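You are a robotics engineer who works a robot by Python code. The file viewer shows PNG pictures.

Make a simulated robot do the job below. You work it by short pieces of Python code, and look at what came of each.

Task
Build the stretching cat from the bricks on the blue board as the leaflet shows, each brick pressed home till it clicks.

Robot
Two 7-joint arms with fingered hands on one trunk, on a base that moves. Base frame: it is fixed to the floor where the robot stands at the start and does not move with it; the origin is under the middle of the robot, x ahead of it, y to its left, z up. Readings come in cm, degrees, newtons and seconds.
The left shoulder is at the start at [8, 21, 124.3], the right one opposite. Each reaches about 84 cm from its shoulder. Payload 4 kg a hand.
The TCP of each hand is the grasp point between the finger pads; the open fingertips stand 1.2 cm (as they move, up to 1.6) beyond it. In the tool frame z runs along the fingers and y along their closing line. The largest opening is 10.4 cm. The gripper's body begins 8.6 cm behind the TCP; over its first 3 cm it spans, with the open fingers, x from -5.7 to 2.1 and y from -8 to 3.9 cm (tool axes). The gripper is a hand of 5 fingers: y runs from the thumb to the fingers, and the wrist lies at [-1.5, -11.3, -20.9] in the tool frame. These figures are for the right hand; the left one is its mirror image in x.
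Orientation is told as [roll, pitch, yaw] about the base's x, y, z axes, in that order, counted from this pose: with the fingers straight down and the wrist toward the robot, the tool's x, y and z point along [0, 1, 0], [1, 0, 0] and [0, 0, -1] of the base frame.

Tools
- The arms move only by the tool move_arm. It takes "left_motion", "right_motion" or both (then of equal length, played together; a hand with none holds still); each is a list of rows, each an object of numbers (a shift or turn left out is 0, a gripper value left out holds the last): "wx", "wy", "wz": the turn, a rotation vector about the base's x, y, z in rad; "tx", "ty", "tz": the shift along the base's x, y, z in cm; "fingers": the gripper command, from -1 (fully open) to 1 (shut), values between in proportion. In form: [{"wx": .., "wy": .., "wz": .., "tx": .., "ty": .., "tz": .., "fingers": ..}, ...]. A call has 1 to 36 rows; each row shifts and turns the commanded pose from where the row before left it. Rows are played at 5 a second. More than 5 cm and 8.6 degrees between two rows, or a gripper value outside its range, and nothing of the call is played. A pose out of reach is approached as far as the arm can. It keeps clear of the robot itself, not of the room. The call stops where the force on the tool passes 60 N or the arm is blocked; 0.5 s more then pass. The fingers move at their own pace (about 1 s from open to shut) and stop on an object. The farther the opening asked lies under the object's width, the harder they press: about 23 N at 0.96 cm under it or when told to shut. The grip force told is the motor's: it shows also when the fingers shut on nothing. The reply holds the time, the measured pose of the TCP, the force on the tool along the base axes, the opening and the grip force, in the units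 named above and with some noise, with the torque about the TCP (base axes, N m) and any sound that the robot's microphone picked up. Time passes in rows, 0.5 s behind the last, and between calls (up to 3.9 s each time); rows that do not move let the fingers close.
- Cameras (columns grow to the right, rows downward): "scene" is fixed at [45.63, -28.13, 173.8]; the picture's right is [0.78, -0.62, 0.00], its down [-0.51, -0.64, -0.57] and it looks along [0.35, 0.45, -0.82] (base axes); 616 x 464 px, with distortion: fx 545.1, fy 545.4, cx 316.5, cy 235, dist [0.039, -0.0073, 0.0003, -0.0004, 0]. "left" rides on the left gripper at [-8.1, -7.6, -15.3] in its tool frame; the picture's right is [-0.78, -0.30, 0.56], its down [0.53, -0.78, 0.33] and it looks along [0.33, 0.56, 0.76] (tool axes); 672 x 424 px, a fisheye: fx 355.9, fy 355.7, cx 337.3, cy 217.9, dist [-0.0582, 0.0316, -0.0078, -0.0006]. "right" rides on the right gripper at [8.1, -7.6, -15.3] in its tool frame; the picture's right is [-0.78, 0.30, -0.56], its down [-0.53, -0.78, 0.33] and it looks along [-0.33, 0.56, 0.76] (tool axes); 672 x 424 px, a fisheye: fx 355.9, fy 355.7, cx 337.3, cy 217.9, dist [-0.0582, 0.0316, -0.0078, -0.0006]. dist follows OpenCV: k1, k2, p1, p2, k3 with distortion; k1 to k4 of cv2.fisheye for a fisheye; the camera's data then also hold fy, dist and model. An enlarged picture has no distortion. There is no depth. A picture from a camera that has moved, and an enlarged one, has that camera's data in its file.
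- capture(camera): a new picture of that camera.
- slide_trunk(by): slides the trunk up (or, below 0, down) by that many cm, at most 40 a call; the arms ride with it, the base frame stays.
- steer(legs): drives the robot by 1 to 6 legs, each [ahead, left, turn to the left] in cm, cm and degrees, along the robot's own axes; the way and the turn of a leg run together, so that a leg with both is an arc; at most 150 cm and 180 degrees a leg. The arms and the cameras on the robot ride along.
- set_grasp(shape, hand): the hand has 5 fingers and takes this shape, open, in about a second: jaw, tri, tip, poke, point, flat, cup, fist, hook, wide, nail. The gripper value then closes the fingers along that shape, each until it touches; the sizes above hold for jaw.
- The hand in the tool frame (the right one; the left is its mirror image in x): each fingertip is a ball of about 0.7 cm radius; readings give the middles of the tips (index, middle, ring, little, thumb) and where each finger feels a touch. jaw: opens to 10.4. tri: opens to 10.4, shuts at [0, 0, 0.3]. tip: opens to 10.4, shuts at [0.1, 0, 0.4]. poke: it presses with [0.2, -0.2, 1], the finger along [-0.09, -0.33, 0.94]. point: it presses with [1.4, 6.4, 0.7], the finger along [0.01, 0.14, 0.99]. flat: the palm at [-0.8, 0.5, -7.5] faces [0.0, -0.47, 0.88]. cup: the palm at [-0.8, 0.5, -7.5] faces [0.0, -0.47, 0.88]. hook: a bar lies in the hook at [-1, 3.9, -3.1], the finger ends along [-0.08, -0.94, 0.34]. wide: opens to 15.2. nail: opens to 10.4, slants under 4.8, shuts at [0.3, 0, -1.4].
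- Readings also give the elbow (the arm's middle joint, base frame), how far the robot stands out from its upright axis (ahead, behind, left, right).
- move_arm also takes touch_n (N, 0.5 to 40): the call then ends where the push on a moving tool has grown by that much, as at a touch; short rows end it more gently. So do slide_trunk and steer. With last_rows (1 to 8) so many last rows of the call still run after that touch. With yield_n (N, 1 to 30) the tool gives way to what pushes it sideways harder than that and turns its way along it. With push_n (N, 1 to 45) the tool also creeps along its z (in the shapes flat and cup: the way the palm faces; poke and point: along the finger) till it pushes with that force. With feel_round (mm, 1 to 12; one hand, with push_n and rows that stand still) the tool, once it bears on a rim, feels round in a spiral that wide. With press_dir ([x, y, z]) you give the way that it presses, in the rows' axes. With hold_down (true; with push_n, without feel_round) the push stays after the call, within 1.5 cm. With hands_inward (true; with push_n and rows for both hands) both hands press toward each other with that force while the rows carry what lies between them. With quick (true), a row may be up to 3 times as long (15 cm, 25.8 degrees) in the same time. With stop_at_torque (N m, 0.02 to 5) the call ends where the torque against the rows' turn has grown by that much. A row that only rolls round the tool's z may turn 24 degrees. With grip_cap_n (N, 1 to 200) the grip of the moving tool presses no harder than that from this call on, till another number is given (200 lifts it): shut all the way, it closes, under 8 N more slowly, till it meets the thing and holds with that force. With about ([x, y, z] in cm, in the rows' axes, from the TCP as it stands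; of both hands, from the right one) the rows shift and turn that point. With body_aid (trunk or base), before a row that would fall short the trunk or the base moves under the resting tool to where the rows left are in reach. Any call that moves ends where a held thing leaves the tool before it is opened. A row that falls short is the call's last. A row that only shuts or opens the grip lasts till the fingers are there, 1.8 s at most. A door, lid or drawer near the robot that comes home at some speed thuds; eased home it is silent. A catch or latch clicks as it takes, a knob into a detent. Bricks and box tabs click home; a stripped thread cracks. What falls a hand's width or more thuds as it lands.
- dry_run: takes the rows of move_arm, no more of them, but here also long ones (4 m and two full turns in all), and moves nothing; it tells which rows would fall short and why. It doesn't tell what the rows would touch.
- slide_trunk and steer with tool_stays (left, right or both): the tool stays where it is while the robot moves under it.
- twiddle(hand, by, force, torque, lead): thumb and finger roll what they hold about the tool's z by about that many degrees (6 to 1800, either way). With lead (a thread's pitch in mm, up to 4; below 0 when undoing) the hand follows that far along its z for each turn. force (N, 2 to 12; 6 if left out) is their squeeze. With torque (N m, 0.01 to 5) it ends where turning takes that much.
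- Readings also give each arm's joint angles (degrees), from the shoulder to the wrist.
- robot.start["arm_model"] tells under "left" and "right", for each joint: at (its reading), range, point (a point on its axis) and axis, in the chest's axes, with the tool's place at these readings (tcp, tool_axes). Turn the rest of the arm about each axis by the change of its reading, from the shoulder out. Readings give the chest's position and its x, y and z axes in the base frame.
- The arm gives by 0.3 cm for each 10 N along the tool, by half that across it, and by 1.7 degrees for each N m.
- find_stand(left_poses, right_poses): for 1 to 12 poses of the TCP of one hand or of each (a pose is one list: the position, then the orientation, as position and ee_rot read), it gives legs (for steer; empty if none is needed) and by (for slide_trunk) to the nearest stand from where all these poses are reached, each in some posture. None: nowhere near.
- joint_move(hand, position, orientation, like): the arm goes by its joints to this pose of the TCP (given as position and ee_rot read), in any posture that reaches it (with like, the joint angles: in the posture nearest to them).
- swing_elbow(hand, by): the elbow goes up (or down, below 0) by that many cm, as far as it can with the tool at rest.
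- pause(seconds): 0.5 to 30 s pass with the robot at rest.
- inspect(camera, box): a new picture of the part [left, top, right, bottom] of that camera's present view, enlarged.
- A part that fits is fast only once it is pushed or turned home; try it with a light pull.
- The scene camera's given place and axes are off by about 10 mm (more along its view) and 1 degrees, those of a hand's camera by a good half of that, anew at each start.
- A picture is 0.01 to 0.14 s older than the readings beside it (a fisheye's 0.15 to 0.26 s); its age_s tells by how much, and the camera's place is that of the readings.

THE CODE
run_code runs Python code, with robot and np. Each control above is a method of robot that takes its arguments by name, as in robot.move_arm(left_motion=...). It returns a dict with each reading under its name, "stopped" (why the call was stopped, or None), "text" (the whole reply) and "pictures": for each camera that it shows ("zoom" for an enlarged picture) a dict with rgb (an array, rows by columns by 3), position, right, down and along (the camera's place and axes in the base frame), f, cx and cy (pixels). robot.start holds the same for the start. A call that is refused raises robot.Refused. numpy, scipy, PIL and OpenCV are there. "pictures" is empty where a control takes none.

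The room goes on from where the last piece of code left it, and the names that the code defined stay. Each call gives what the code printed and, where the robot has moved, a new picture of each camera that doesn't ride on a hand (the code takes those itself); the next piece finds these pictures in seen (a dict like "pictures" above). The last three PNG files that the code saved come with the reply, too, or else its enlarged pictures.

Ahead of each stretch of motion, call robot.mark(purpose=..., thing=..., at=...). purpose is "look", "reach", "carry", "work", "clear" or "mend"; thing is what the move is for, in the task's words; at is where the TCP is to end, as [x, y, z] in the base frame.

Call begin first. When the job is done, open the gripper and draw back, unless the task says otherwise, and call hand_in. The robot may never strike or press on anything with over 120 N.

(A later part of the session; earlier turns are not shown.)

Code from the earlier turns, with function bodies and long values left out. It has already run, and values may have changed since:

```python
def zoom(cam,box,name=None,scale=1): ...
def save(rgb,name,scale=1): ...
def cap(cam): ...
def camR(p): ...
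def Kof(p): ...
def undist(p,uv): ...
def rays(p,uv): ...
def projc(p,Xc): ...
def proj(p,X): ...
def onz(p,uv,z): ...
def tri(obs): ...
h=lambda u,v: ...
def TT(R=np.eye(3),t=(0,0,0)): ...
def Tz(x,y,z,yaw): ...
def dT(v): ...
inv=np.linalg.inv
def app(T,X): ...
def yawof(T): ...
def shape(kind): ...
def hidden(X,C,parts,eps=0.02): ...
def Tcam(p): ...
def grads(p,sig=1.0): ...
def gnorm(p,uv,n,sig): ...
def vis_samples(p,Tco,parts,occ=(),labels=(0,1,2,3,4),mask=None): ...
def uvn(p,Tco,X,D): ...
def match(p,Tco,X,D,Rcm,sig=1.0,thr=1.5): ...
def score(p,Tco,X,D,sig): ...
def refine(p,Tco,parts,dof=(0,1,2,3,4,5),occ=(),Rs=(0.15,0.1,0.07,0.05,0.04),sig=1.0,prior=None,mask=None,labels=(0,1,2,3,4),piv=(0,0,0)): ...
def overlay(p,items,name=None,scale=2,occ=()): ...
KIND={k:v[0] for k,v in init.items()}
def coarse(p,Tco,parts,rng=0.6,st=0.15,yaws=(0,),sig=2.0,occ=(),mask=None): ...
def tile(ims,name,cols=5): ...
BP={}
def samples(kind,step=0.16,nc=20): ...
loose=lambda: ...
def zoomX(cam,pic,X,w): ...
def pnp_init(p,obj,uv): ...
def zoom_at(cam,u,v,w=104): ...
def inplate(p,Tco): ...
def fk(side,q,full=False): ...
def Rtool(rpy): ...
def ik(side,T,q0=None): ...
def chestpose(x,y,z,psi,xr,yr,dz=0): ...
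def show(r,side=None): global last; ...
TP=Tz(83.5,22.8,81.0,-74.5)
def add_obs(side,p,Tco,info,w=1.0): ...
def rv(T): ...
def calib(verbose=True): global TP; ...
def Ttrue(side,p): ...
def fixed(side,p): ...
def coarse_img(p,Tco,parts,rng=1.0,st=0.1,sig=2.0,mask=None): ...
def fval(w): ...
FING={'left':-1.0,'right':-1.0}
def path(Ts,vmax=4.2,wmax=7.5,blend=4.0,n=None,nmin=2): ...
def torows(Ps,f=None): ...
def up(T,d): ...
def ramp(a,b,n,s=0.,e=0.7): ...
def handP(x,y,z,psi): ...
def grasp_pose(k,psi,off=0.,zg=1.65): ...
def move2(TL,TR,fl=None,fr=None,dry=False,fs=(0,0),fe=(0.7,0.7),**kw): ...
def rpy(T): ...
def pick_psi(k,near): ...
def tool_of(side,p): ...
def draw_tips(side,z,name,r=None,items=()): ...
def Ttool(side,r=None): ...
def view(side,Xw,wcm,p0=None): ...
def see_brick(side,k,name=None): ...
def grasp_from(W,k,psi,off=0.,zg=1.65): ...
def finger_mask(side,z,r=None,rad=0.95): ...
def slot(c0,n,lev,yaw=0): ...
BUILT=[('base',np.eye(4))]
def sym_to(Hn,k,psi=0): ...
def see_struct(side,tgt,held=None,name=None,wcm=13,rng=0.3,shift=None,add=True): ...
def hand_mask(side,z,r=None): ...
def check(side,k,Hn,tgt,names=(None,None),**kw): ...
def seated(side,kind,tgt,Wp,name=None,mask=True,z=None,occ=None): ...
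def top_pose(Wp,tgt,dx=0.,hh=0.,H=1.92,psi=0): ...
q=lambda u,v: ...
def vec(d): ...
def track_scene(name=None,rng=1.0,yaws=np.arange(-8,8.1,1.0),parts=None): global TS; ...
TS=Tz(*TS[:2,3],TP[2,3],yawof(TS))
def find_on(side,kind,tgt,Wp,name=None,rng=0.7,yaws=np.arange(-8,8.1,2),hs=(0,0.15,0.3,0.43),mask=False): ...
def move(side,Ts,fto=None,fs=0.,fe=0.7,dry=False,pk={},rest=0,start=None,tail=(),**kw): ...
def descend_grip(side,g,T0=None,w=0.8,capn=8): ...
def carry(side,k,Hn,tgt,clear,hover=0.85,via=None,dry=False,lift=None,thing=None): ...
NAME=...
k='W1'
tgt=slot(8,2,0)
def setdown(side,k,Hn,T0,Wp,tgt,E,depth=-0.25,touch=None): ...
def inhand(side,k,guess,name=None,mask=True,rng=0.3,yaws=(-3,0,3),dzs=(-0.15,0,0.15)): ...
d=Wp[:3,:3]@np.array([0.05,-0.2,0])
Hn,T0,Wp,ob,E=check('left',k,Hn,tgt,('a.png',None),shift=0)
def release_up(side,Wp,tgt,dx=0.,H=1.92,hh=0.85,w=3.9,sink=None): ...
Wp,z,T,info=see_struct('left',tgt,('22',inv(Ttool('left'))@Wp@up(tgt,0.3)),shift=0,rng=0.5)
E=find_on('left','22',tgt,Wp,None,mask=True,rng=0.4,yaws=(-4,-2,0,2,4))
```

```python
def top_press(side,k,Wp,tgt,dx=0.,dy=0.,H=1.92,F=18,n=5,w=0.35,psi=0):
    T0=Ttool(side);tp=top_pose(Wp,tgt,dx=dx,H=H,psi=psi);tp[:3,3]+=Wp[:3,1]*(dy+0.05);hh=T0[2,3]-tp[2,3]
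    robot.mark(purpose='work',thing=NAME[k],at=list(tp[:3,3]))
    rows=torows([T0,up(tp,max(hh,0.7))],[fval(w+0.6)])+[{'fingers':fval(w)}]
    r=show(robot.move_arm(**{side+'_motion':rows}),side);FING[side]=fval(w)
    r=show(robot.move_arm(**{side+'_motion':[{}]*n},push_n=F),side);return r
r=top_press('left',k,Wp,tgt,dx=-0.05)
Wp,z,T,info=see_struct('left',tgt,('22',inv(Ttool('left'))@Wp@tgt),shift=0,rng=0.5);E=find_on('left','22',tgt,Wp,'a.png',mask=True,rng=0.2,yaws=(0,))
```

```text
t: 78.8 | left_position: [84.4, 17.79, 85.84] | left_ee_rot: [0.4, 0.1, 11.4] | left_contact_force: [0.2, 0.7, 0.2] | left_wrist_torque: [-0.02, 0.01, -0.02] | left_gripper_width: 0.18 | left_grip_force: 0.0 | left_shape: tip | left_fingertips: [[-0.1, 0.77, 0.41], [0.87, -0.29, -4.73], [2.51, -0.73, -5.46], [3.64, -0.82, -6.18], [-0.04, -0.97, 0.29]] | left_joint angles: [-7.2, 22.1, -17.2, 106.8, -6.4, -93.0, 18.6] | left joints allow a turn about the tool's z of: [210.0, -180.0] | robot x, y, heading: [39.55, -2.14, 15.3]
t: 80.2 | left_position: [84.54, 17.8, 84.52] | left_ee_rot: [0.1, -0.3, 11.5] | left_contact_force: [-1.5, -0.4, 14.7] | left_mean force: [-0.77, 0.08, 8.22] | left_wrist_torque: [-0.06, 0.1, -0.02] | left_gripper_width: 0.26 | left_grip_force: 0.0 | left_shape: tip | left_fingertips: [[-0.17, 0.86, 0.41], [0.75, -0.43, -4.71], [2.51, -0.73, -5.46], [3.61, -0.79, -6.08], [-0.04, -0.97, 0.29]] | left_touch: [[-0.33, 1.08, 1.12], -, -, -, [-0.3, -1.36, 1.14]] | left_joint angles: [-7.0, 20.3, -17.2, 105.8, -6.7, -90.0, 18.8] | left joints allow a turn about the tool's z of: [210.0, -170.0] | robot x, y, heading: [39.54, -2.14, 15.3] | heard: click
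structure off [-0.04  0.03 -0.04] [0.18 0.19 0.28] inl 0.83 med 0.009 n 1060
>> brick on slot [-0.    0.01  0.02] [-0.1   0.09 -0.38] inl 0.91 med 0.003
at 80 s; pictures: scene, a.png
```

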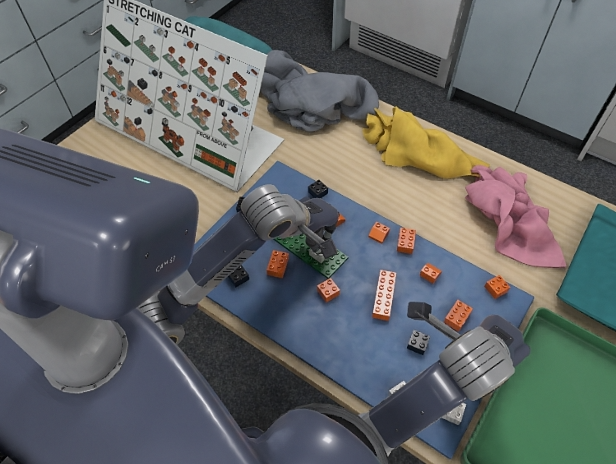

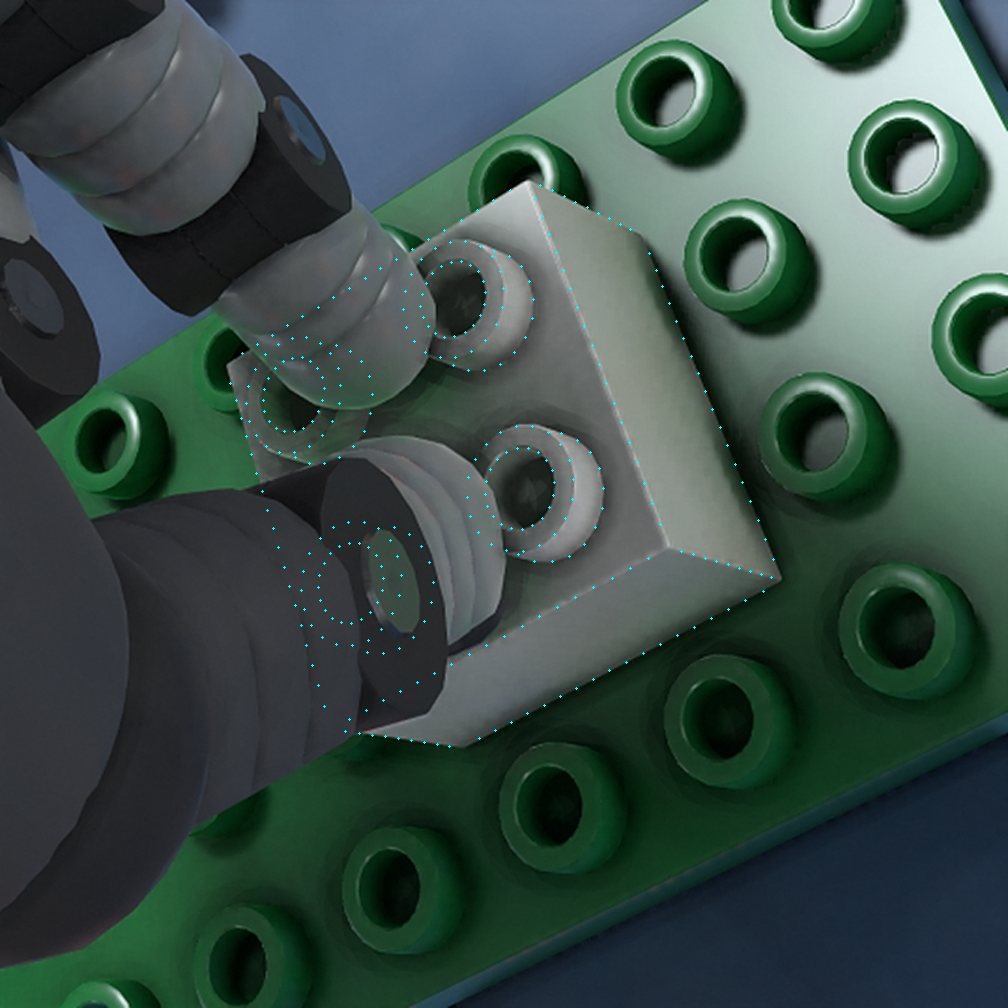

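```python
def done(k,tgt,Wp):
    global TS
    BUILT.append((KIND[k],tgt));BP.pop(k,None);TS=Tz(*Wp[:2,3],TP[2,3],yawof(Wp))
def sunk(side):
    T0=Ttool(side);return T0,up(T0,-(0.03*max(0,last[side+'_contact_force'][2])+0.1))
def reach(side,k,psi,clear,off=0.,zg=1.5,w=4.4,hov=2.4,via=None,dry=False):
    """from a press or a wait to just over brick k; clear = TCP height over the board on the way"""
    T0,C0=sunk(side);g=grasp_pose(k,pick_psi(k,psi),off,zg);zc=TP[2,3]+clear
    Ts=[]
    if T0[2,3]<zc-0.5: Ts.append(up(T0,zc-T0[2,3]))
    elif last[side+'_contact_force'][2]>3: Ts.append(up(T0,2.0))
    Ts+=(via or [])
    if zc>g[2,3]+hov+0.5: Ts.append(up(g,zc-g[2,3]))
    Ts.append(up(g,hov))
    if not dry: robot.mark(purpose='reach',thing=NAME[k],at=list(g[:3,3]))
    return move(side,Ts,fval(w),fs=0.2,fe=0.7,rest=1,start=C0,dry=dry,pk=dict(blend=3.0))
def grip(side,k,psi,off=0.,zg=1.5,capn=6,name=None,w=0.8):
    W,T0=see_brick(side,k);W=Tz(*W[:3,3],yawof(W))
    rel=pick_psi(k,psi)-yawof(BP[k]);g=W@Tz(0,0,0,rel)@TT(Rtool([0,0,90]),[off,0.08,zg-0.08])
    r=descend_grip(side,g,T0,w=w,capn=capn)
    Hn,T0,info=inhand(side,k,inv(Ttool(side))@W,name,rng=0.35)
    return Hn
done(k,tgt,Wp)
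k='O1';r=reach('left',k,-21,clear=7.0)
W,T0=see_brick('left',k,'a.png');print((inv(W)@T0)[:3,3])
```

```text
t: 81.7 | left_position: [80.25, 9.94, 84.57] | left_ee_rot: [0.4, 0.3, -5.6] | left_contact_force: [-0.1, -0.7, 0.4] | left_wrist_torque: [-0.01, 0.02, 0.0] | left_gripper_width: 4.28 | left_grip_force: 0.0 | left_shape: tip | left_fingertips: [[-0.01, 2.94, 0.41], [0.75, -0.43, -4.71], [2.51, -0.73, -5.46], [3.61, -0.79, -6.08], [0.04, -3.01, 0.26]] | left_joint angles: [-12.2, 16.0, -22.0, 112.3, -3.0, -91.4, 13.2] | left joints allow a turn about the tool's z of: [220.0, -190.0] | robot x, y, heading: [39.55, -2.14, 15.3]
O1 off [ 0.05  0.15 -0.36] yaw 0.2 inl 0.92 med 0.004
[ 0.02 -0.2   4.05]
at 82 s; pictures: scene, a.png
```

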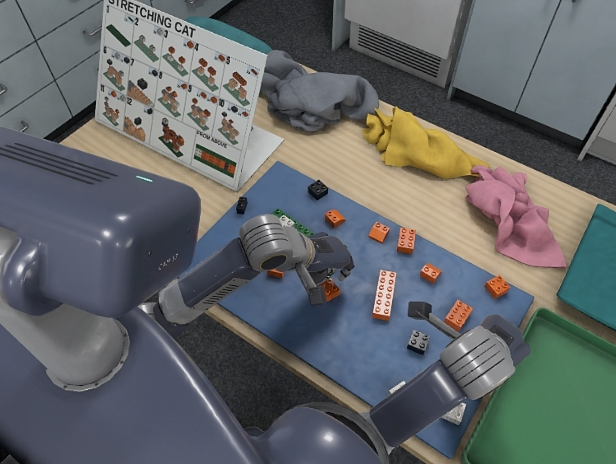

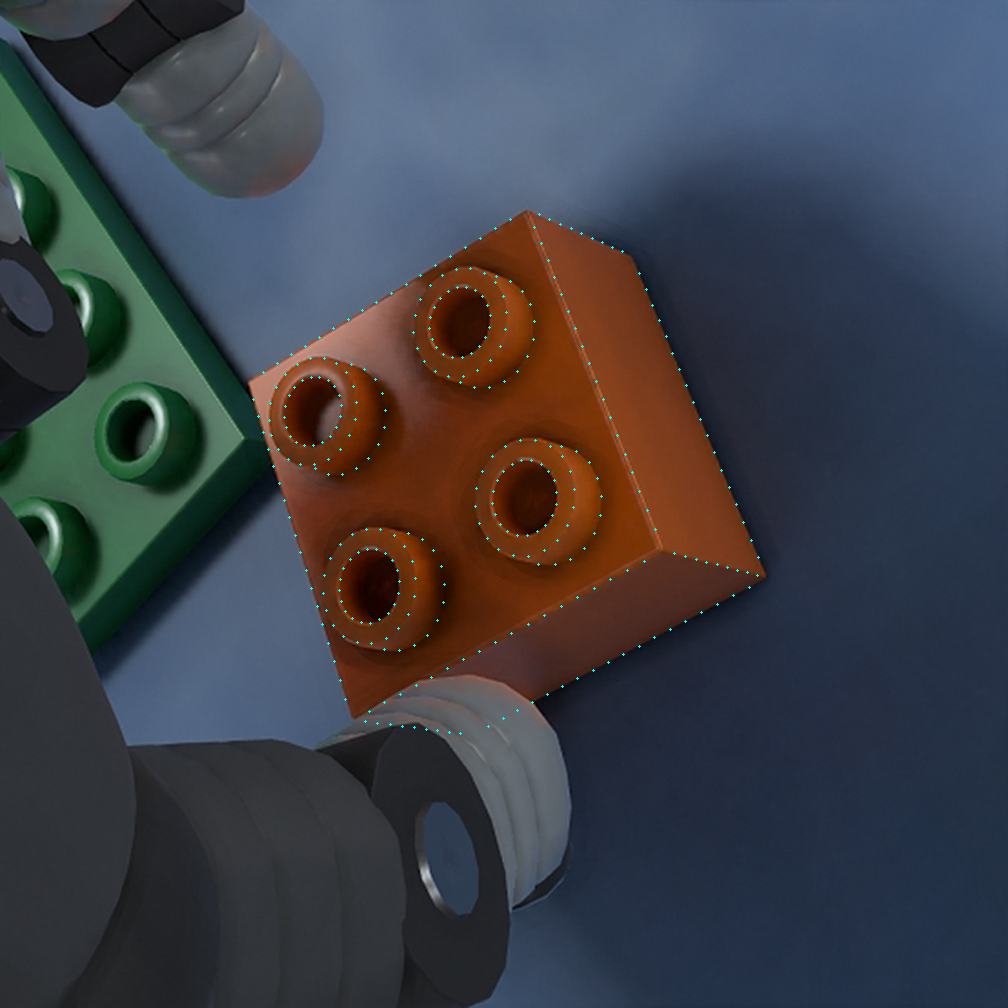

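```python
Hn=grip('left',k,-21);Hn=sym_to(Hn,k);tgt=slot(2,2,1)
assert abs(Hn[2,3]-1.55)<0.35 and abs(Hn[0,3])<0.5
def settled(Hn,side):
    H=Hn.copy();H[0,3]+=0.12 if side=='left' else -0.12;return H
r=carry('left',k,settled(Hn,'left'),tgt,clear=4.6)
Hn,T0,Wp,ob,E=check('left',k,Hn,tgt,('a.png','b.png'))
```

```text
O1 off [ 0.05  0.15 -0.36] yaw 0.2 inl 0.92 med 0.004
t: 83.5 | left_position: [80.47, 10.52, 82.2] | left_ee_rot: [0.3, -0.3, -5.3] | left_contact_force: [0.9, 4.1, 9.2] | left_mean force: [0.56, 1.62, 5.1] | left_wrist_torque: [0.09, -0.13, 0.13] | left_gripper_width: 2.35 | left_grip_force: 6.5 | left_shape: tip | left_fingertips: [[0.05, 1.79, 0.34], [0.79, -0.28, -4.6], [2.51, -0.73, -5.46], [3.76, -0.77, -6.11], [-0.04, -2.1, 0.25]] | left_joint angles: [-11.1, 12.2, -21.7, 110.5, -3.6, -85.3, 12.2] | left joints allow a turn about the tool's z of: [210.0, -190.0] | robot x, y, heading: [39.55, -2.13, 15.3]
O1 in hand [-0.33 -0.08  1.25] rot [-0.08  0.02 89.48] change [ 0.   -0.08  0.37] [ 0.08 -0.19 -0.46] inl 0.96 med 0.003
t: 85.6 | left_position: [82.33, 27.27, 85.41] | left_ee_rot: [-0.4, 0.1, 11.7] | left_contact_force: [-0.3, 0.4, 0.6] | left_mean force: [-0.07, -0.18, 0.16] | left_wrist_torque: [-0.01, 0.02, 0.0] | left_gripper_width: 1.97 | left_grip_force: 5.9 | left_shape: tip | left_fingertips: [[-0.09, 1.65, 0.41], [0.83, -0.25, -5.91], [2.48, -0.51, -6.56], [3.69, -0.56, -6.98], [0.03, -1.91, 0.22]] | left_touch: [[-0.07, 1.49, 0.33], -, -, -, [0.03, -1.71, 0.3]] | left_joint angles: [4.3, 18.4, -8.8, 109.9, 2.3, -91.0, 2.2] | left joints allow a turn about the tool's z of: [210.0, -190.0] | robot x, y, heading: [39.55, -2.14, 15.3]
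O1 in hand [-0.26 -0.13  1.33] rot [-0.51  0.1  -0.77] change [-0.07 -0.05 -0.08] [-0.44  0.14 -0.24] inl 0.96 med 0.004
structure off [-0.06 -0.01 -0.1 ] [0.01 0.1  0.01] inl 0.85 med 0.009 n 1619
>> brick vs slot [ 0.14 -0.19  0.54] [-0.71 -0.33 -0.58]
at 86 s; pictures: scene, a.png, b.png
```

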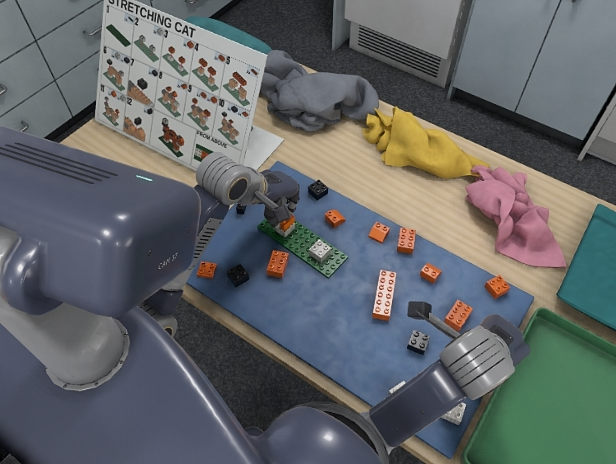

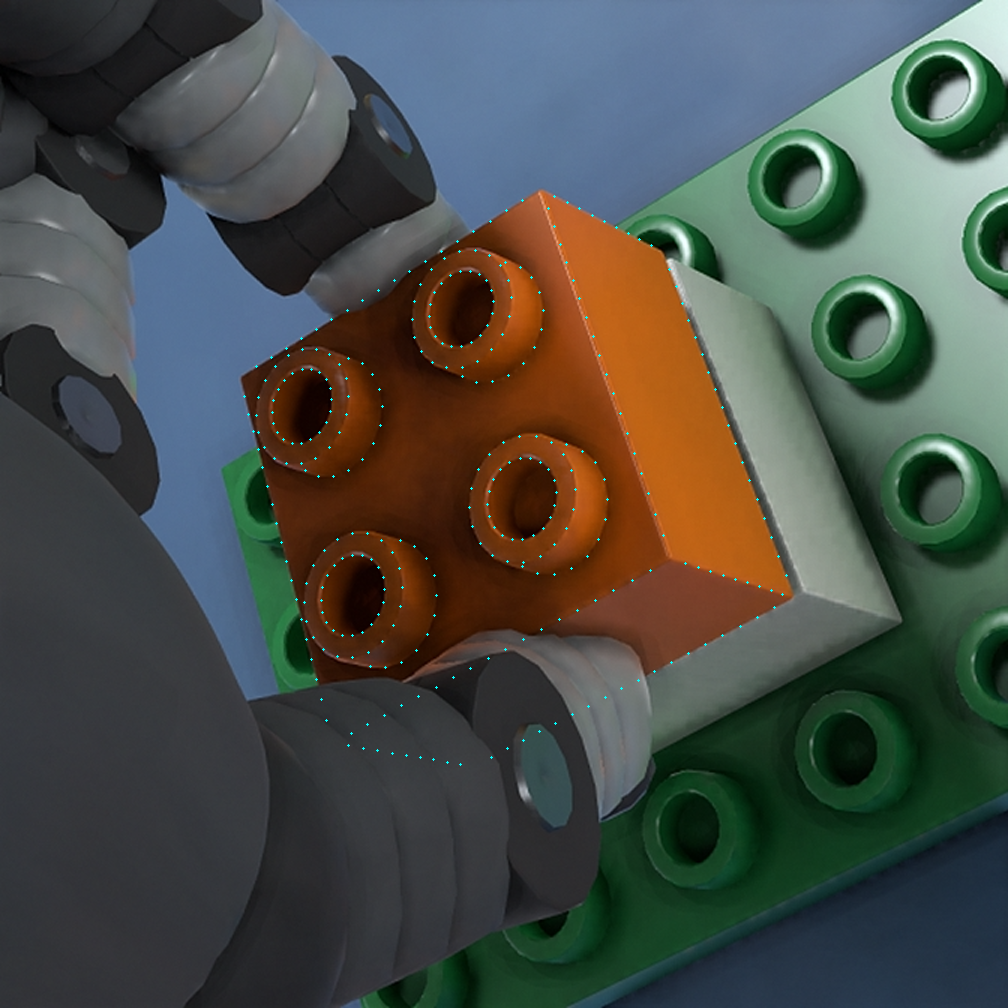

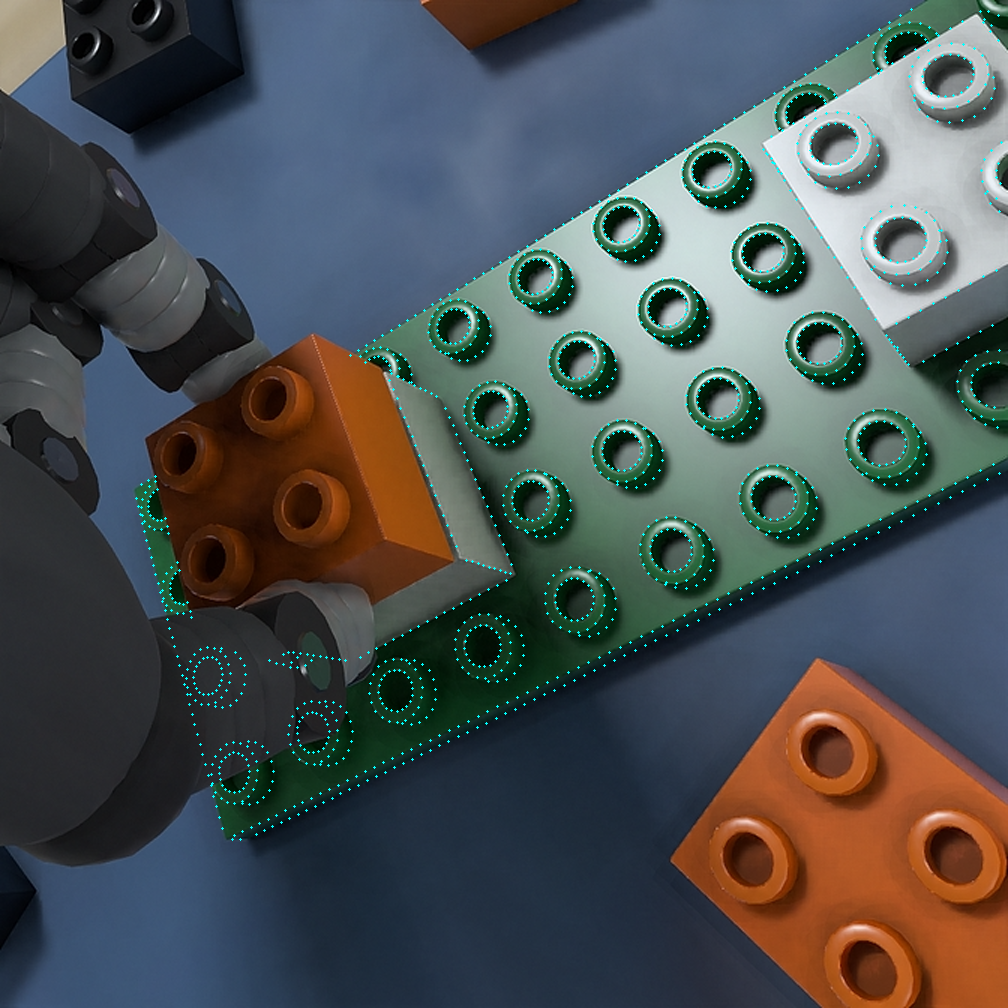

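```python
def setdown(side,k,Hn,T0,Wp,tgt,E,depth=0.03):
    seat=Wp@tgt@inv(Hn);hgt=E[2,3]
    robot.mark(purpose='work',thing=NAME[k],at=list(seat[:3,3]))
    h1=max(0.62,hgt-0.25) if hgt>0.65 else hgt+0.03
    rows=torows([T0,up(seat,h1),up(seat,h1-0.03),up(seat,0.35),up(seat,depth)])+[{}]
    return show(robot.move_arm(**{side+'_motion':rows}),side)
def look(side,k,tgt,Wp,name=None,rng=0.3,yaws=(-3,0,3),hs=(0,0.15,0.3,0.43),**kw):
    global TS
    W,z,T,info=see_struct(side,tgt,(KIND[k],inv(Ttool(side))@Wp@up(tgt,0.3)),rng=0.5,**kw)
    if info['inl']<0.6:
        track_scene();W,z,T,info=see_struct(side,tgt,(KIND[k],inv(Ttool(side))@TS@up(tgt,0.3)),rng=0.5,**kw)
    E=find_on(side,KIND[k],tgt,W,name,mask=True,rng=rng,yaws=yaws,hs=hs)
    print('   brick in tool',(inv(Ttool(side))@W@tgt@E)[:3,3])
    return W,E
r=setdown('left',k,Hn,T0,Wp,tgt,E)
Wp,E=look('left',k,tgt,Wp,'a.png')
```

```text
t: 86.7 | left_position: [82.58, 27.3, 85.07] | left_ee_rot: [0.3, -0.9, 12.2] | left_contact_force: [-0.7, -0.5, 5.7] | left_wrist_torque: [-0.01, 0.03, 0.0] | left_gripper_width: 1.95 | left_grip_force: 6.0 | left_shape: tip | left_fingertips: [[-0.09, 1.65, 0.41], [0.83, -0.25, -5.91], [2.48, -0.51, -6.56], [3.69, -0.56, -6.98], [0.03, -1.91, 0.22]] | left_touch: [[-0.09, 1.51, 0.36], -, -, -, [0.07, -1.71, 0.29]] | left_joint angles: [4.0, 17.6, -9.1, 109.8, 1.0, -89.3, 2.6] | left joints allow a turn about the tool's z of: [210.0, -190.0] | robot x, y, heading: [39.54, -2.14, 15.3]
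structure off [-0.1   0.02 -0.05] [ 0.02 -0.11  0.07] inl 0.85 med 0.009 n 1630
>> brick on slot [0.09 0.01 0.36] [ 0.11  0.51 -0.49] inl 0.97 med 0.004
   brick in tool [-0.21 -0.13  1.29]
at 87 s; pictures: scene, a.png
```

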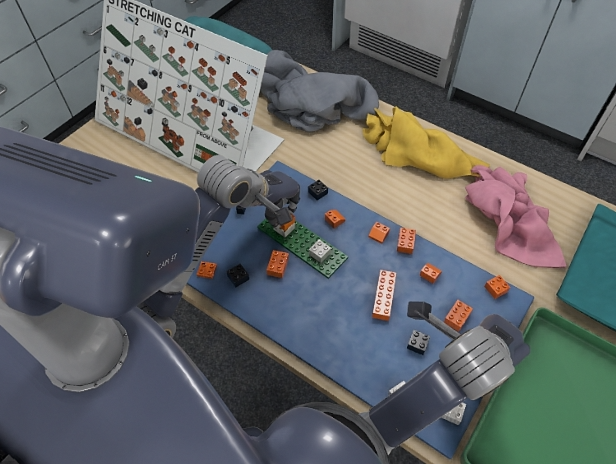

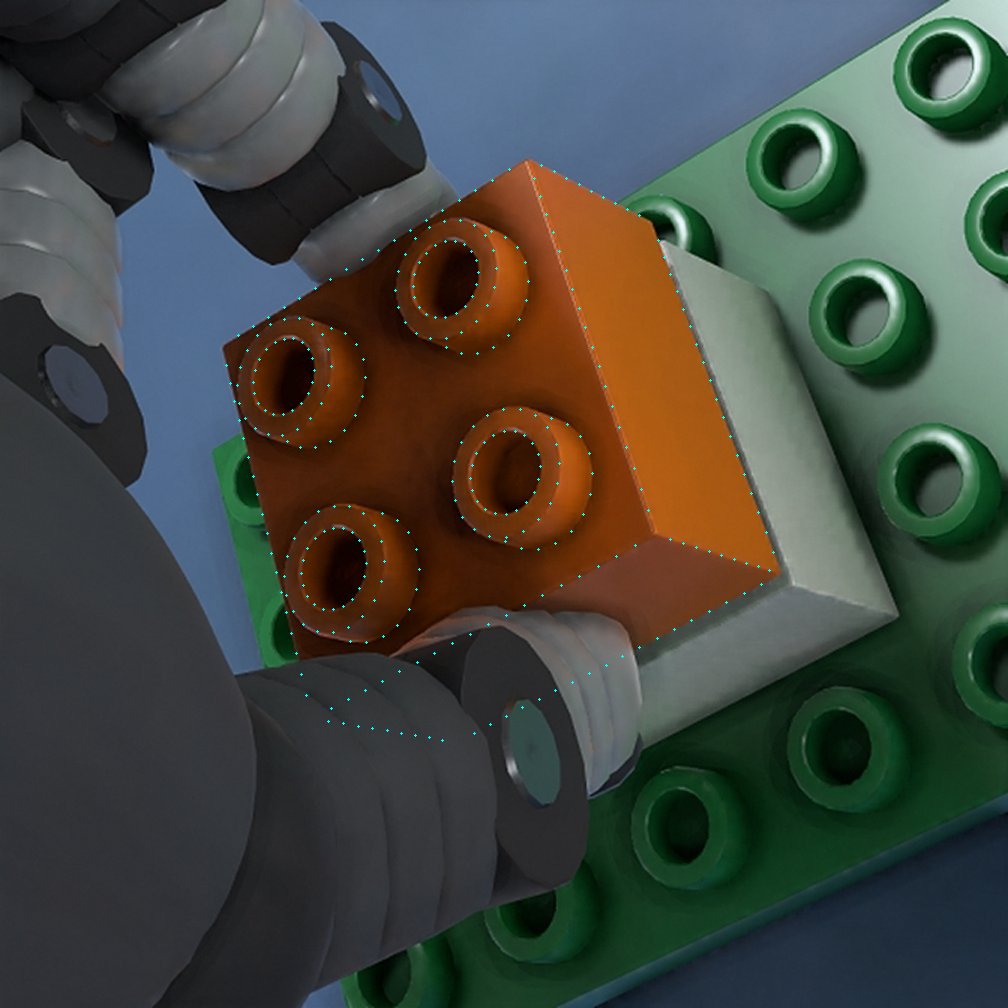

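```python
d=Wp[:3,:3]@np.array([-0.2,0,0])
r=show(robot.move_arm(left_motion=[vec(d),{}]),'left')
Wp,E=look('left',k,tgt,Wp,'a.png')
```

```text
t: 87.2 | left_position: [82.56, 27.31, 85.14] | left_ee_rot: [0.3, -0.9, 12.1] | left_contact_force: [-1.4, -1.5, 7.5] | left_wrist_torque: [-0.01, 0.03, 0.0] | left_gripper_width: 1.97 | left_grip_force: 6.1 | left_shape: tip | left_fingertips: [[-0.09, 1.65, 0.41], [0.83, -0.25, -5.91], [2.48, -0.51, -6.56], [3.69, -0.56, -6.98], [0.03, -1.91, 0.22]] | left_touch: [[-0.03, 1.49, 0.39], -, -, -, [0.03, -1.68, 0.3]] | left_joint angles: [4.1, 17.6, -9.0, 109.8, 1.3, -89.2, 2.4] | left joints allow a turn about the tool's z of: [210.0, -190.0] | robot x, y, heading: [39.54, -2.14, 15.3]
structure off [-0.21  0.1  -0.03] [-0.01 -0.03  0.06] inl 0.85 med 0.009 n 1657
>> brick on slot [0.1  0.01 0.36] [ 0.2   0.39 -0.62] inl 0.96 med 0.004
   brick in tool [-0.23 -0.15  1.23]
at 87 s; pictures: scene, a.png
```

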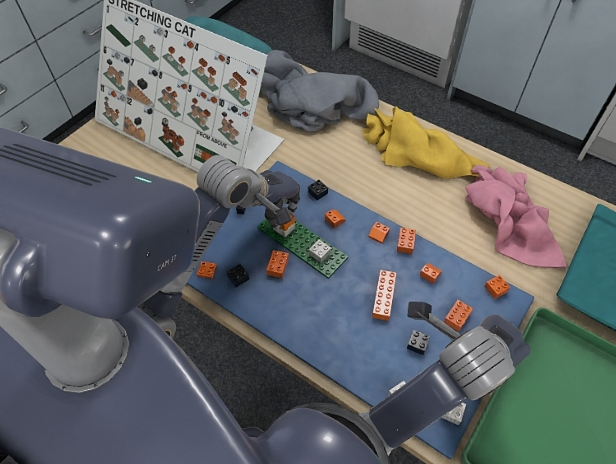

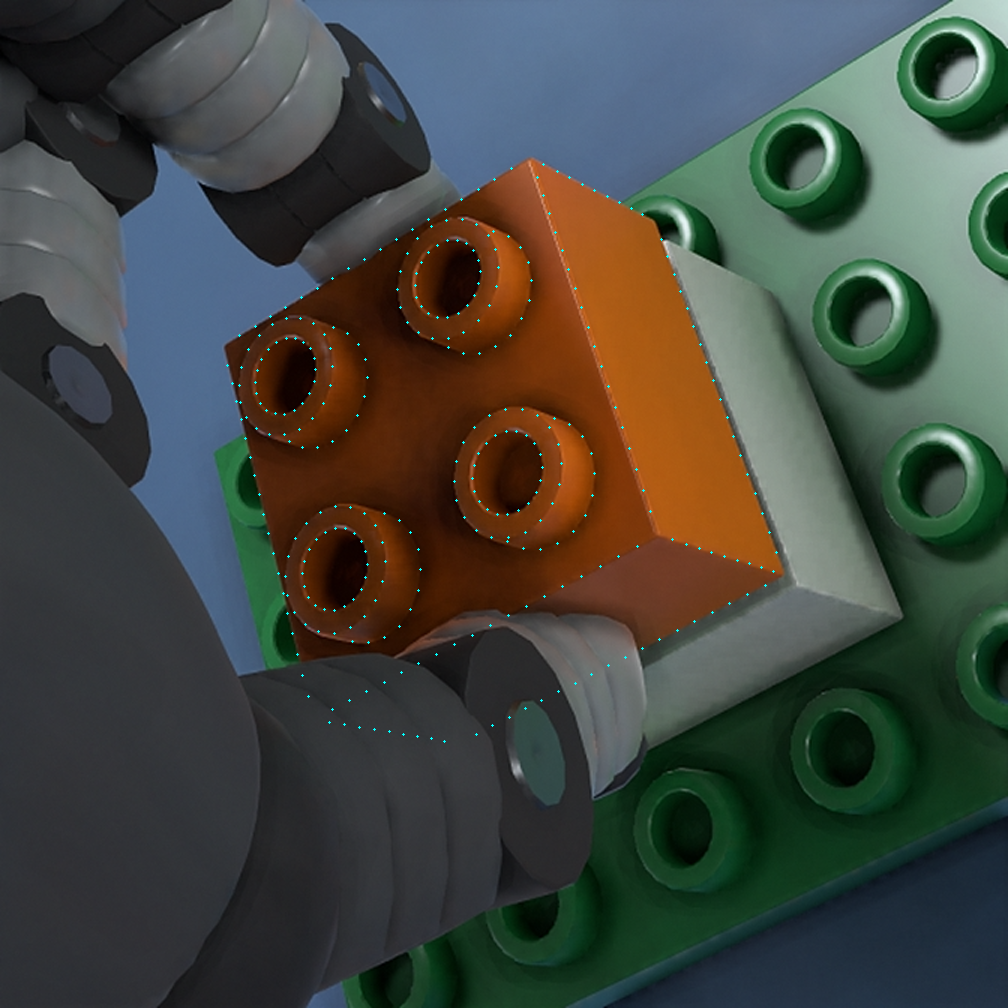

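```python
d=Wp[:3,:3]@np.array([0.06,0,0]);d[2]=0.42
r=show(robot.move_arm(left_motion=[vec(d),{},{'tz':-0.3},{}]),'left')
Wp,E=look('left',k,tgt,Wp,'a.png')
```

```text
t: 88.1 | left_position: [82.54, 27.6, 85.12] | left_ee_rot: [0.3, -0.8, 12.3] | left_contact_force: [1.4, 0.7, 1.9] | left_wrist_torque: [0.0, 0.0, 0.02] | left_gripper_width: 1.92 | left_grip_force: 6.1 | left_shape: tip | left_fingertips: [[-0.09, 1.65, 0.41], [0.83, -0.25, -5.91], [2.48, -0.51, -6.56], [3.69, -0.56, -6.98], [0.03, -1.91, 0.22]] | left_touch: [[-0.08, 1.49, 0.38], -, -, -, [-0.02, -1.58, 0.33]] | left_joint angles: [4.1, 17.5, -9.0, 110.0, 1.1, -89.5, 2.4] | left joints allow a turn about the tool's z of: [210.0, -190.0] | robot x, y, heading: [39.55, -2.14, 15.3]
structure off [-0.11  0.02 -0.07] [0.03 0.06 0.02] inl 0.84 med 0.009 n 1637
>> brick on slot [-0.02  0.01  0.31] [-0.06 -0.63 -0.03] inl 0.95 med 0.004
   brick in tool [-0.28 -0.15  1.28]
at 88 s; pictures: scene, a.png
```

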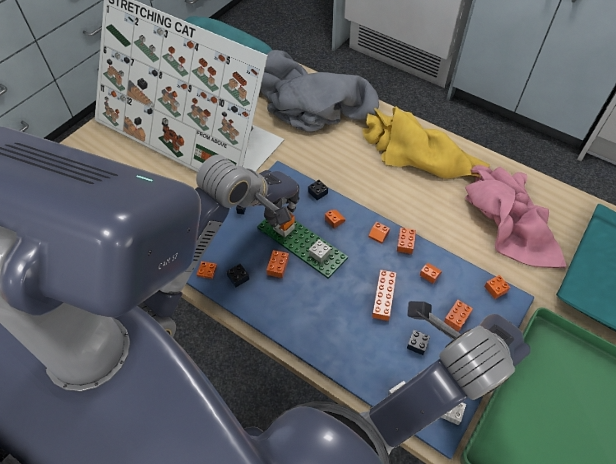

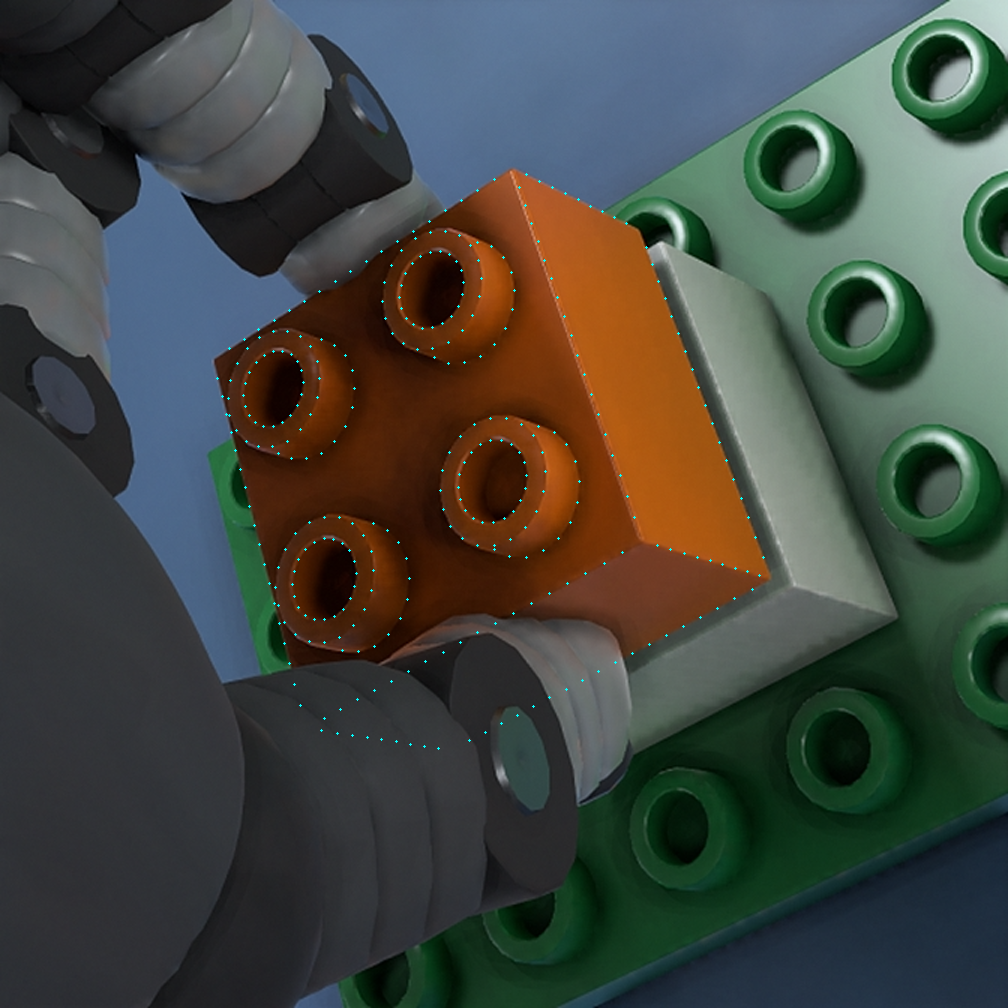

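```python
def release_up(side,Wp,tgt,dx=0.,H=1.92,hh=0.85,w=3.9,pre=0.0):
    T0=Ttool(side);tp=top_pose(Wp,tgt,dx=dx,hh=hh,H=H)
    sink=0.03*max(0,last[side+'_contact_force'][2])+0.1+pre
    C0=up(T0,-sink);mid=up(T0,(tp[2,3]-T0[2,3])*0.65)
    rows=([{'tz':-pre},{}] if pre else [])+[{'fingers':fval(w)}]+torows(path([C0,mid,tp],n=3,blend=0.8))+[{}]
    r=show(robot.move_arm(**{side+'_motion':rows}),side);FING[side]=fval(w);return r
def finish(side,k,tgt,Wp,dx=0.,H=1.92,F=18,pre=0.0,n=5,name='a.png',**kw):
    release_up(side,Wp,tgt,dx=dx,H=H,pre=pre)
    Wp,E=look(side,k,tgt,Wp,name,**kw)
    if np.hypot(E[0,3],E[1,3])>0.09 or E[2,3]>0.4 or abs(rv(E)[2])>2.5:
        print('NOT ENGAGED');return Wp,E,False
    r=top_press(side,k,Wp,tgt,dx=dx,H=H,F=F,n=n)
    Wp,E=look(side,k,tgt,Wp,name,rng=0.15,yaws=(0,),**kw)
    ok='click' in r['text'] and E[2,3]<0.08
    if ok: done(k,tgt,Wp)
    print('OK' if ok else 'NOT HOME');return Wp,E,ok
Wp,E,ok=finish('left',k,tgt,Wp,pre=0.12)
```

```text
t: 90.5 | left_position: [82.27, 27.24, 87.77] | left_ee_rot: [-0.2, 0.0, 11.7] | left_contact_force: [0.5, -0.3, -0.5] | left_wrist_torque: [0.01, 0.01, -0.02] | left_gripper_width: 3.91 | left_grip_force: 0.1 | left_shape: tip | left_fingertips: [[0.1, 2.72, 0.39], [0.85, -0.43, -4.78], [2.47, -0.72, -5.54], [3.64, -0.8, -6.18], [0.01, -2.65, 0.24]] | left_joint angles: [3.7, 21.8, -8.7, 111.6, 2.3, -95.9, 2.8] | left joints allow a turn about the tool's z of: [210.0, -190.0] | robot x, y, heading: [39.55, -2.14, 15.3]
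structure off [-0.    0.06  0.33] [-0.1  -0.12 -0.14] inl 0.83 med 0.009 n 1667
>> brick on slot [-0.01 -0.    0.3 ] [-0.15  0.12 -0.08] inl 0.97 med 0.004
   brick in tool [0.06 0.15 3.58]
t: 92.3 | left_position: [82.45, 27.19, 87.88] | left_ee_rot: [-0.3, 0.0, 11.2] | left_contact_force: [0.7, 0.5, -0.2] | left_wrist_torque: [0.01, 0.01, 0.01] | left_gripper_width: 0.22 | left_grip_force: 0.1 | left_shape: tip | left_fingertips: [[-0.07, 0.93, 0.49], [0.85, -0.43, -4.78], [2.47, -0.72, -5.54], [3.57, -0.83, -6.22], [0.02, -1.03, 0.32]] | left_joint angles: [3.9, 22.5, -8.6, 111.2, 2.9, -96.4, 2.2] | left joints allow a turn about the tool's z of: [210.0, -190.0] | robot x, y, heading: [39.55, -2.14, 15.3]
t: 93.7 | left_position: [82.41, 27.16, 86.79] | left_ee_rot: [0.0, -0.2, 11.3] | left_contact_force: [-2.7, -1.5, 16.5] | left_mean force: [-1.72, -0.48, 9.83] | left_wrist_torque: [0.03, 0.25, 0.06] | left_gripper_width: 0.55 | left_grip_force: 0.0 | left_shape: tip | left_fingertips: [[-0.03, 1.03, 0.38], [0.85, -0.43, -4.78], [2.47, -0.72, -5.54], [3.59, -0.75, -6.18], [0.0, -0.87, 0.23]] | left_touch: [[-0.44, 1.08, 1.15], -, -, -, [0.64, -1.08, 1.02]] | left_joint angles: [3.9, 20.8, -8.7, 110.3, 2.5, -93.7, 2.1] | left joints allow a turn about the tool's z of: [200.0, -190.0] | robot x, y, heading: [39.54, -2.14, 15.3] | heard: click
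structure off [-0.18  0.05 -0.17] [-0.12 -0.    0.12] inl 0.85 med 0.009 n 1786
>> brick on slot [-0.01  0.02  0.06] [ 3.13  0.14 -0.16] inl 0.95 med 0.004
   brick in tool [ 0.07 -0.07  3.37]
OK
at 94 s; pictures: scene, a.png
```

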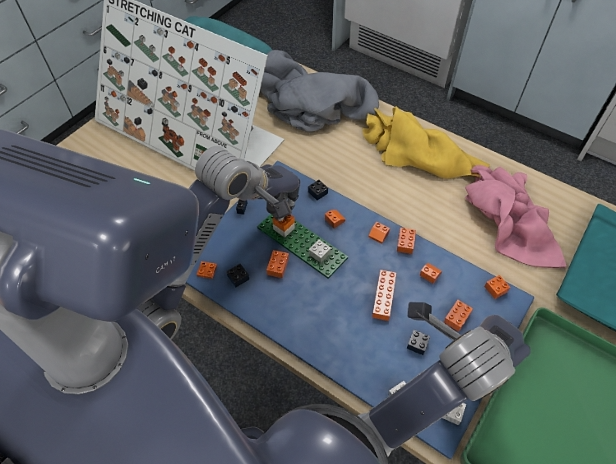

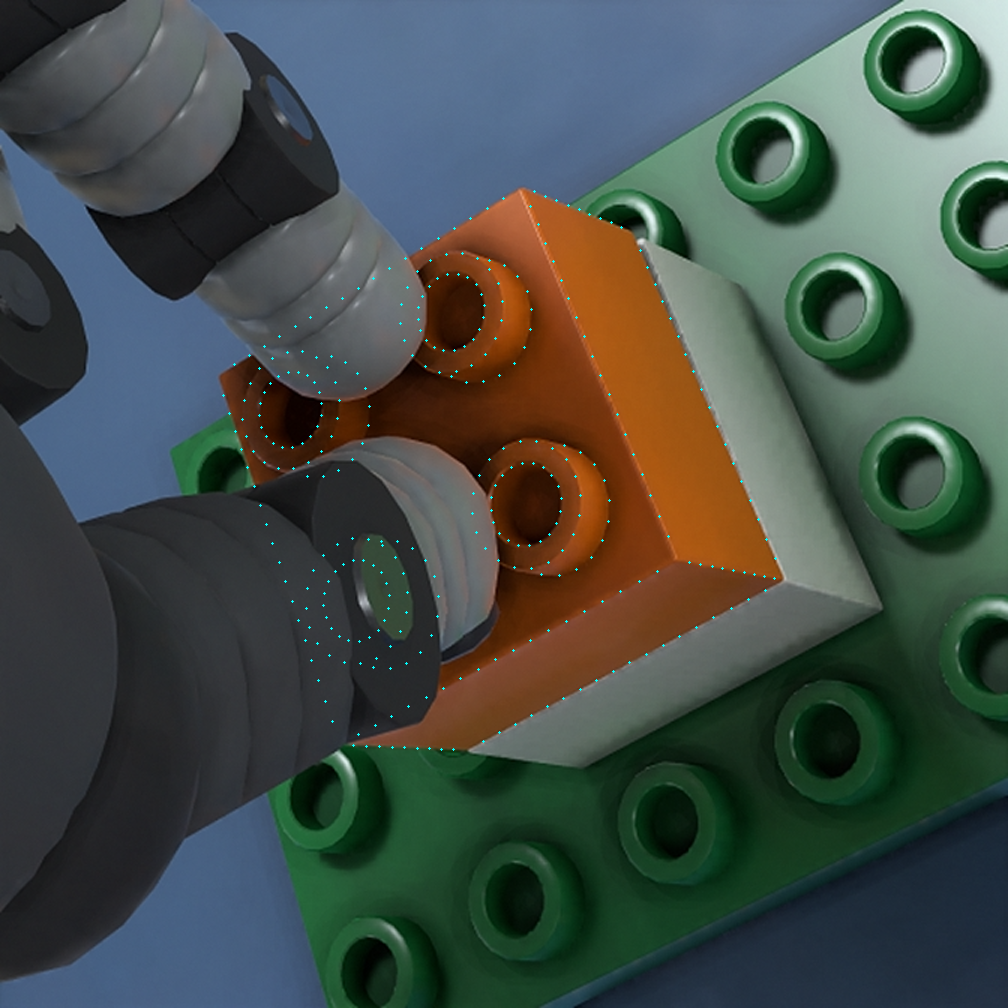

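```python
r=show(robot.pause(seconds=0.5),'left')
BUILT.pop();Wp,E=look('left',k,tgt,Wp,'a.png',rng=0.15,yaws=(0,));BUILT.append(('22',tgt))
```

```text
t: 94.2 | left_position: [82.4, 27.15, 86.8] | left_ee_rot: [0.0, -0.2, 11.3] | left_contact_force: [-3.5, -1.8, 16.7] | left_mean force: [-2.99, -1.58, 15.94] | left_wrist_torque: [0.06, 0.24, 0.07] | left_gripper_width: 0.46 | left_grip_force: 0.0 | left_shape: tip | left_fingertips: [[-0.03, 1.03, 0.38], [0.85, -0.43, -4.78], [2.47, -0.72, -5.54], [3.59, -0.75, -6.18], [0.02, -0.94, 0.29]] | left_touch: [-, -, -, -, [0.63, -1.05, 1.06]] | left_joint angles: [3.9, 20.8, -8.7, 110.3, 2.5, -93.7, 2.1] | robot x, y, heading: [39.54, -2.14, 15.3]
structure off [ 0.02  0.01 -0.06] [-0.04 -0.04 -0.  ] inl 0.85 med 0.009 n 1742
>> brick on slot [-0.02  0.02 -0.03] [ 0.26  0.12 -0.28] inl 0.94 med 0.004
   brick in tool [ 0.06 -0.05  3.37]
at 94 s; pictures: scene, a.png
```

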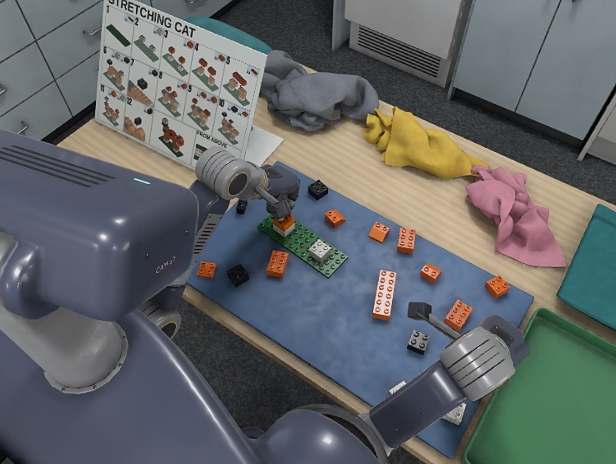

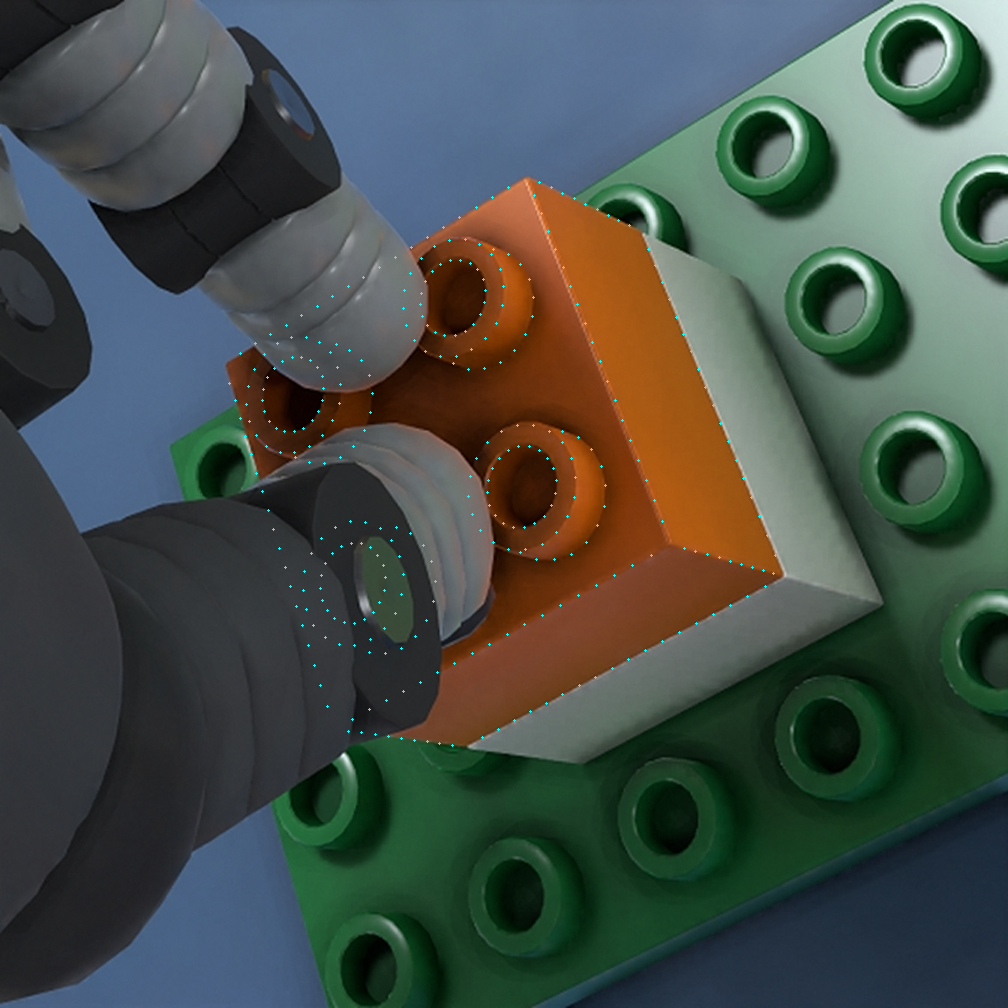

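```python
k='O3';g=grasp_pose(k,pick_psi(k,0),zg=1.5)
robot.mark(purpose='reach',thing=NAME[k],at=list(g[:3,3]))
r=show(robot.set_grasp(shape='tip',hand='right'),'right');FING['right']=-1.0
def move2(TL,TR,fl=None,fr=None,dry=False,fs=(0.2,0.2),fe=(0.7,0.7),rest=3,pk=dict(blend=3.0),delay=(0,0),**kw):
    A=[sunk('left')[1]]+list(TL);B=[sunk('right')[1]]+list(TR);n=max(len(path(A,**pk))+delay[0],len(path(B,**pk))+delay[1])-1
    a=[{}]*delay[0]+torows(path(A,n=n-delay[0],**pk),None if fl is None else ramp(FING['left'],fl,n-delay[0],fs[0],fe[0]))+[{}]*rest
    b=[{}]*delay[1]+torows(path(B,n=n-delay[1],**pk),None if fr is None else ramp(FING['right'],fr,n-delay[1],fs[1],fe[1]))+[{}]*rest
    if dry: return robot.dry_run(left_motion=a,right_motion=b)['text']
    r=show(robot.move_arm(left_motion=a,right_motion=b,**kw))
    if fl is not None: FING['left']=fl
    if fr is not None: FING['right']=fr
    return r
TL=[up(Ttool('left'),2.5),handP(-14,-9,8,-50)];TR=[up(g,2.4)]
txt=move2(TL,TR,fval(4.4),fval(4.4),dry=True);print(txt.split('\n')[0])
if txt.startswith('every'):
    r=move2(TL,TR,fval(4.4),fval(4.4))
    W,T0=see_brick('right',k,'a.png');print((inv(W)@T0)[:3,3])
    tr=zoom_at('right',340,300,170);draw_tips('right',tr,'b.png')
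```

```text
t: 95.1 | right_position: [88.37, -17.56, 89.53] | right_ee_rot: [0.1, -0.3, 7.7] | right_contact_force: [-0.1, 0.6, 0.4] | right_wrist_torque: [-0.04, -0.01, -0.01] | right_gripper_width: 9.73 | right_grip_force: 0.0 | right_shape: tip | right_fingertips: [[0.09, 5.7, 0.35], [-0.9, -0.4, -4.51], [-2.48, -0.72, -5.47], [-3.54, -0.79, -6.22], [-0.07, -5.92, 0.23]] | right_joint angles: [-14.5, 20.0, 34.7, 123.4, -2.6, -103.5, -15.9] | robot x, y, heading: [39.55, -2.14, 15.3]
every row is in reach
t: 99.5 | left_position: [71.54, 33.9, 88.63] | left_ee_rot: [0.0, 0.1, -34.7] | left_contact_force: [-0.1, -0.3, -0.1] | left_mean force: [-0.23, -0.08, -0.43] | left_wrist_torque: [-0.02, 0.02, 0.01] | left_gripper_width: 4.22 | left_grip_force: 0.1 | left_shape: tip | left_fingertips: [[-0.03, 2.95, 0.3], [0.86, -0.48, -4.57], [2.47, -0.72, -5.54], [3.59, -0.75, -6.18], [-0.03, -3.01, 0.31]] | left_joint angles: [41.7, 24.3, -14.8, 111.1, 47.8, -115.2, -49.0] | left_elbow: [46.94, 29.4, 87.14] | right_position: [88.64, -17.23, 84.93] | right_ee_rot: [0.1, 0.4, 8.2] | right_contact_force: [0.6, -0.3, -0.7] | right_mean force: [-0.16, 0.07, 0.03] | right_wrist_torque: [0.01, -0.04, 0.02] | right_gripper_width: 4.44 | right_grip_force: 0.0 | right_shape: tip | right_fingertips: [[0.02, 2.87, 0.43], [-0.9, -0.4, -4.7], [-2.48, -0.72, -5.47], [-3.54, -0.79, -6.22], [-0.03, -3.03, 0.27]] | right_joint angles: [-16.6, 10.9, 35.6, 120.2, 1.7, -93.2, -12.4] | right_elbow: [55.44, -17.13, 85.51] | left joints allow a turn about the tool's z of: [170.0, -100.0] | right joints allow a turn about the tool's z of: [210.0, -50.0] | trunk travel left (down, up): [-52.9, 31.1] | robot x, y, heading: [39.55, -2.14, 15.3] | stands out: [48.6, 27.0, 40.7, 34.2] | chest position: [39.73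, -2.11, 115.29] | chest axes: [[0.9637, 0.267, -0.0019], [-0.267, 0.9637, -0.0003], [0.0018, 0.0008, 1.0]]
O3 off [0.13 0.03 0.17] yaw -0.0 inl 0.94 med 0.005
[-0.19  0.11  3.96]
at 100 s; pictures: scene, a.png, b.png
```

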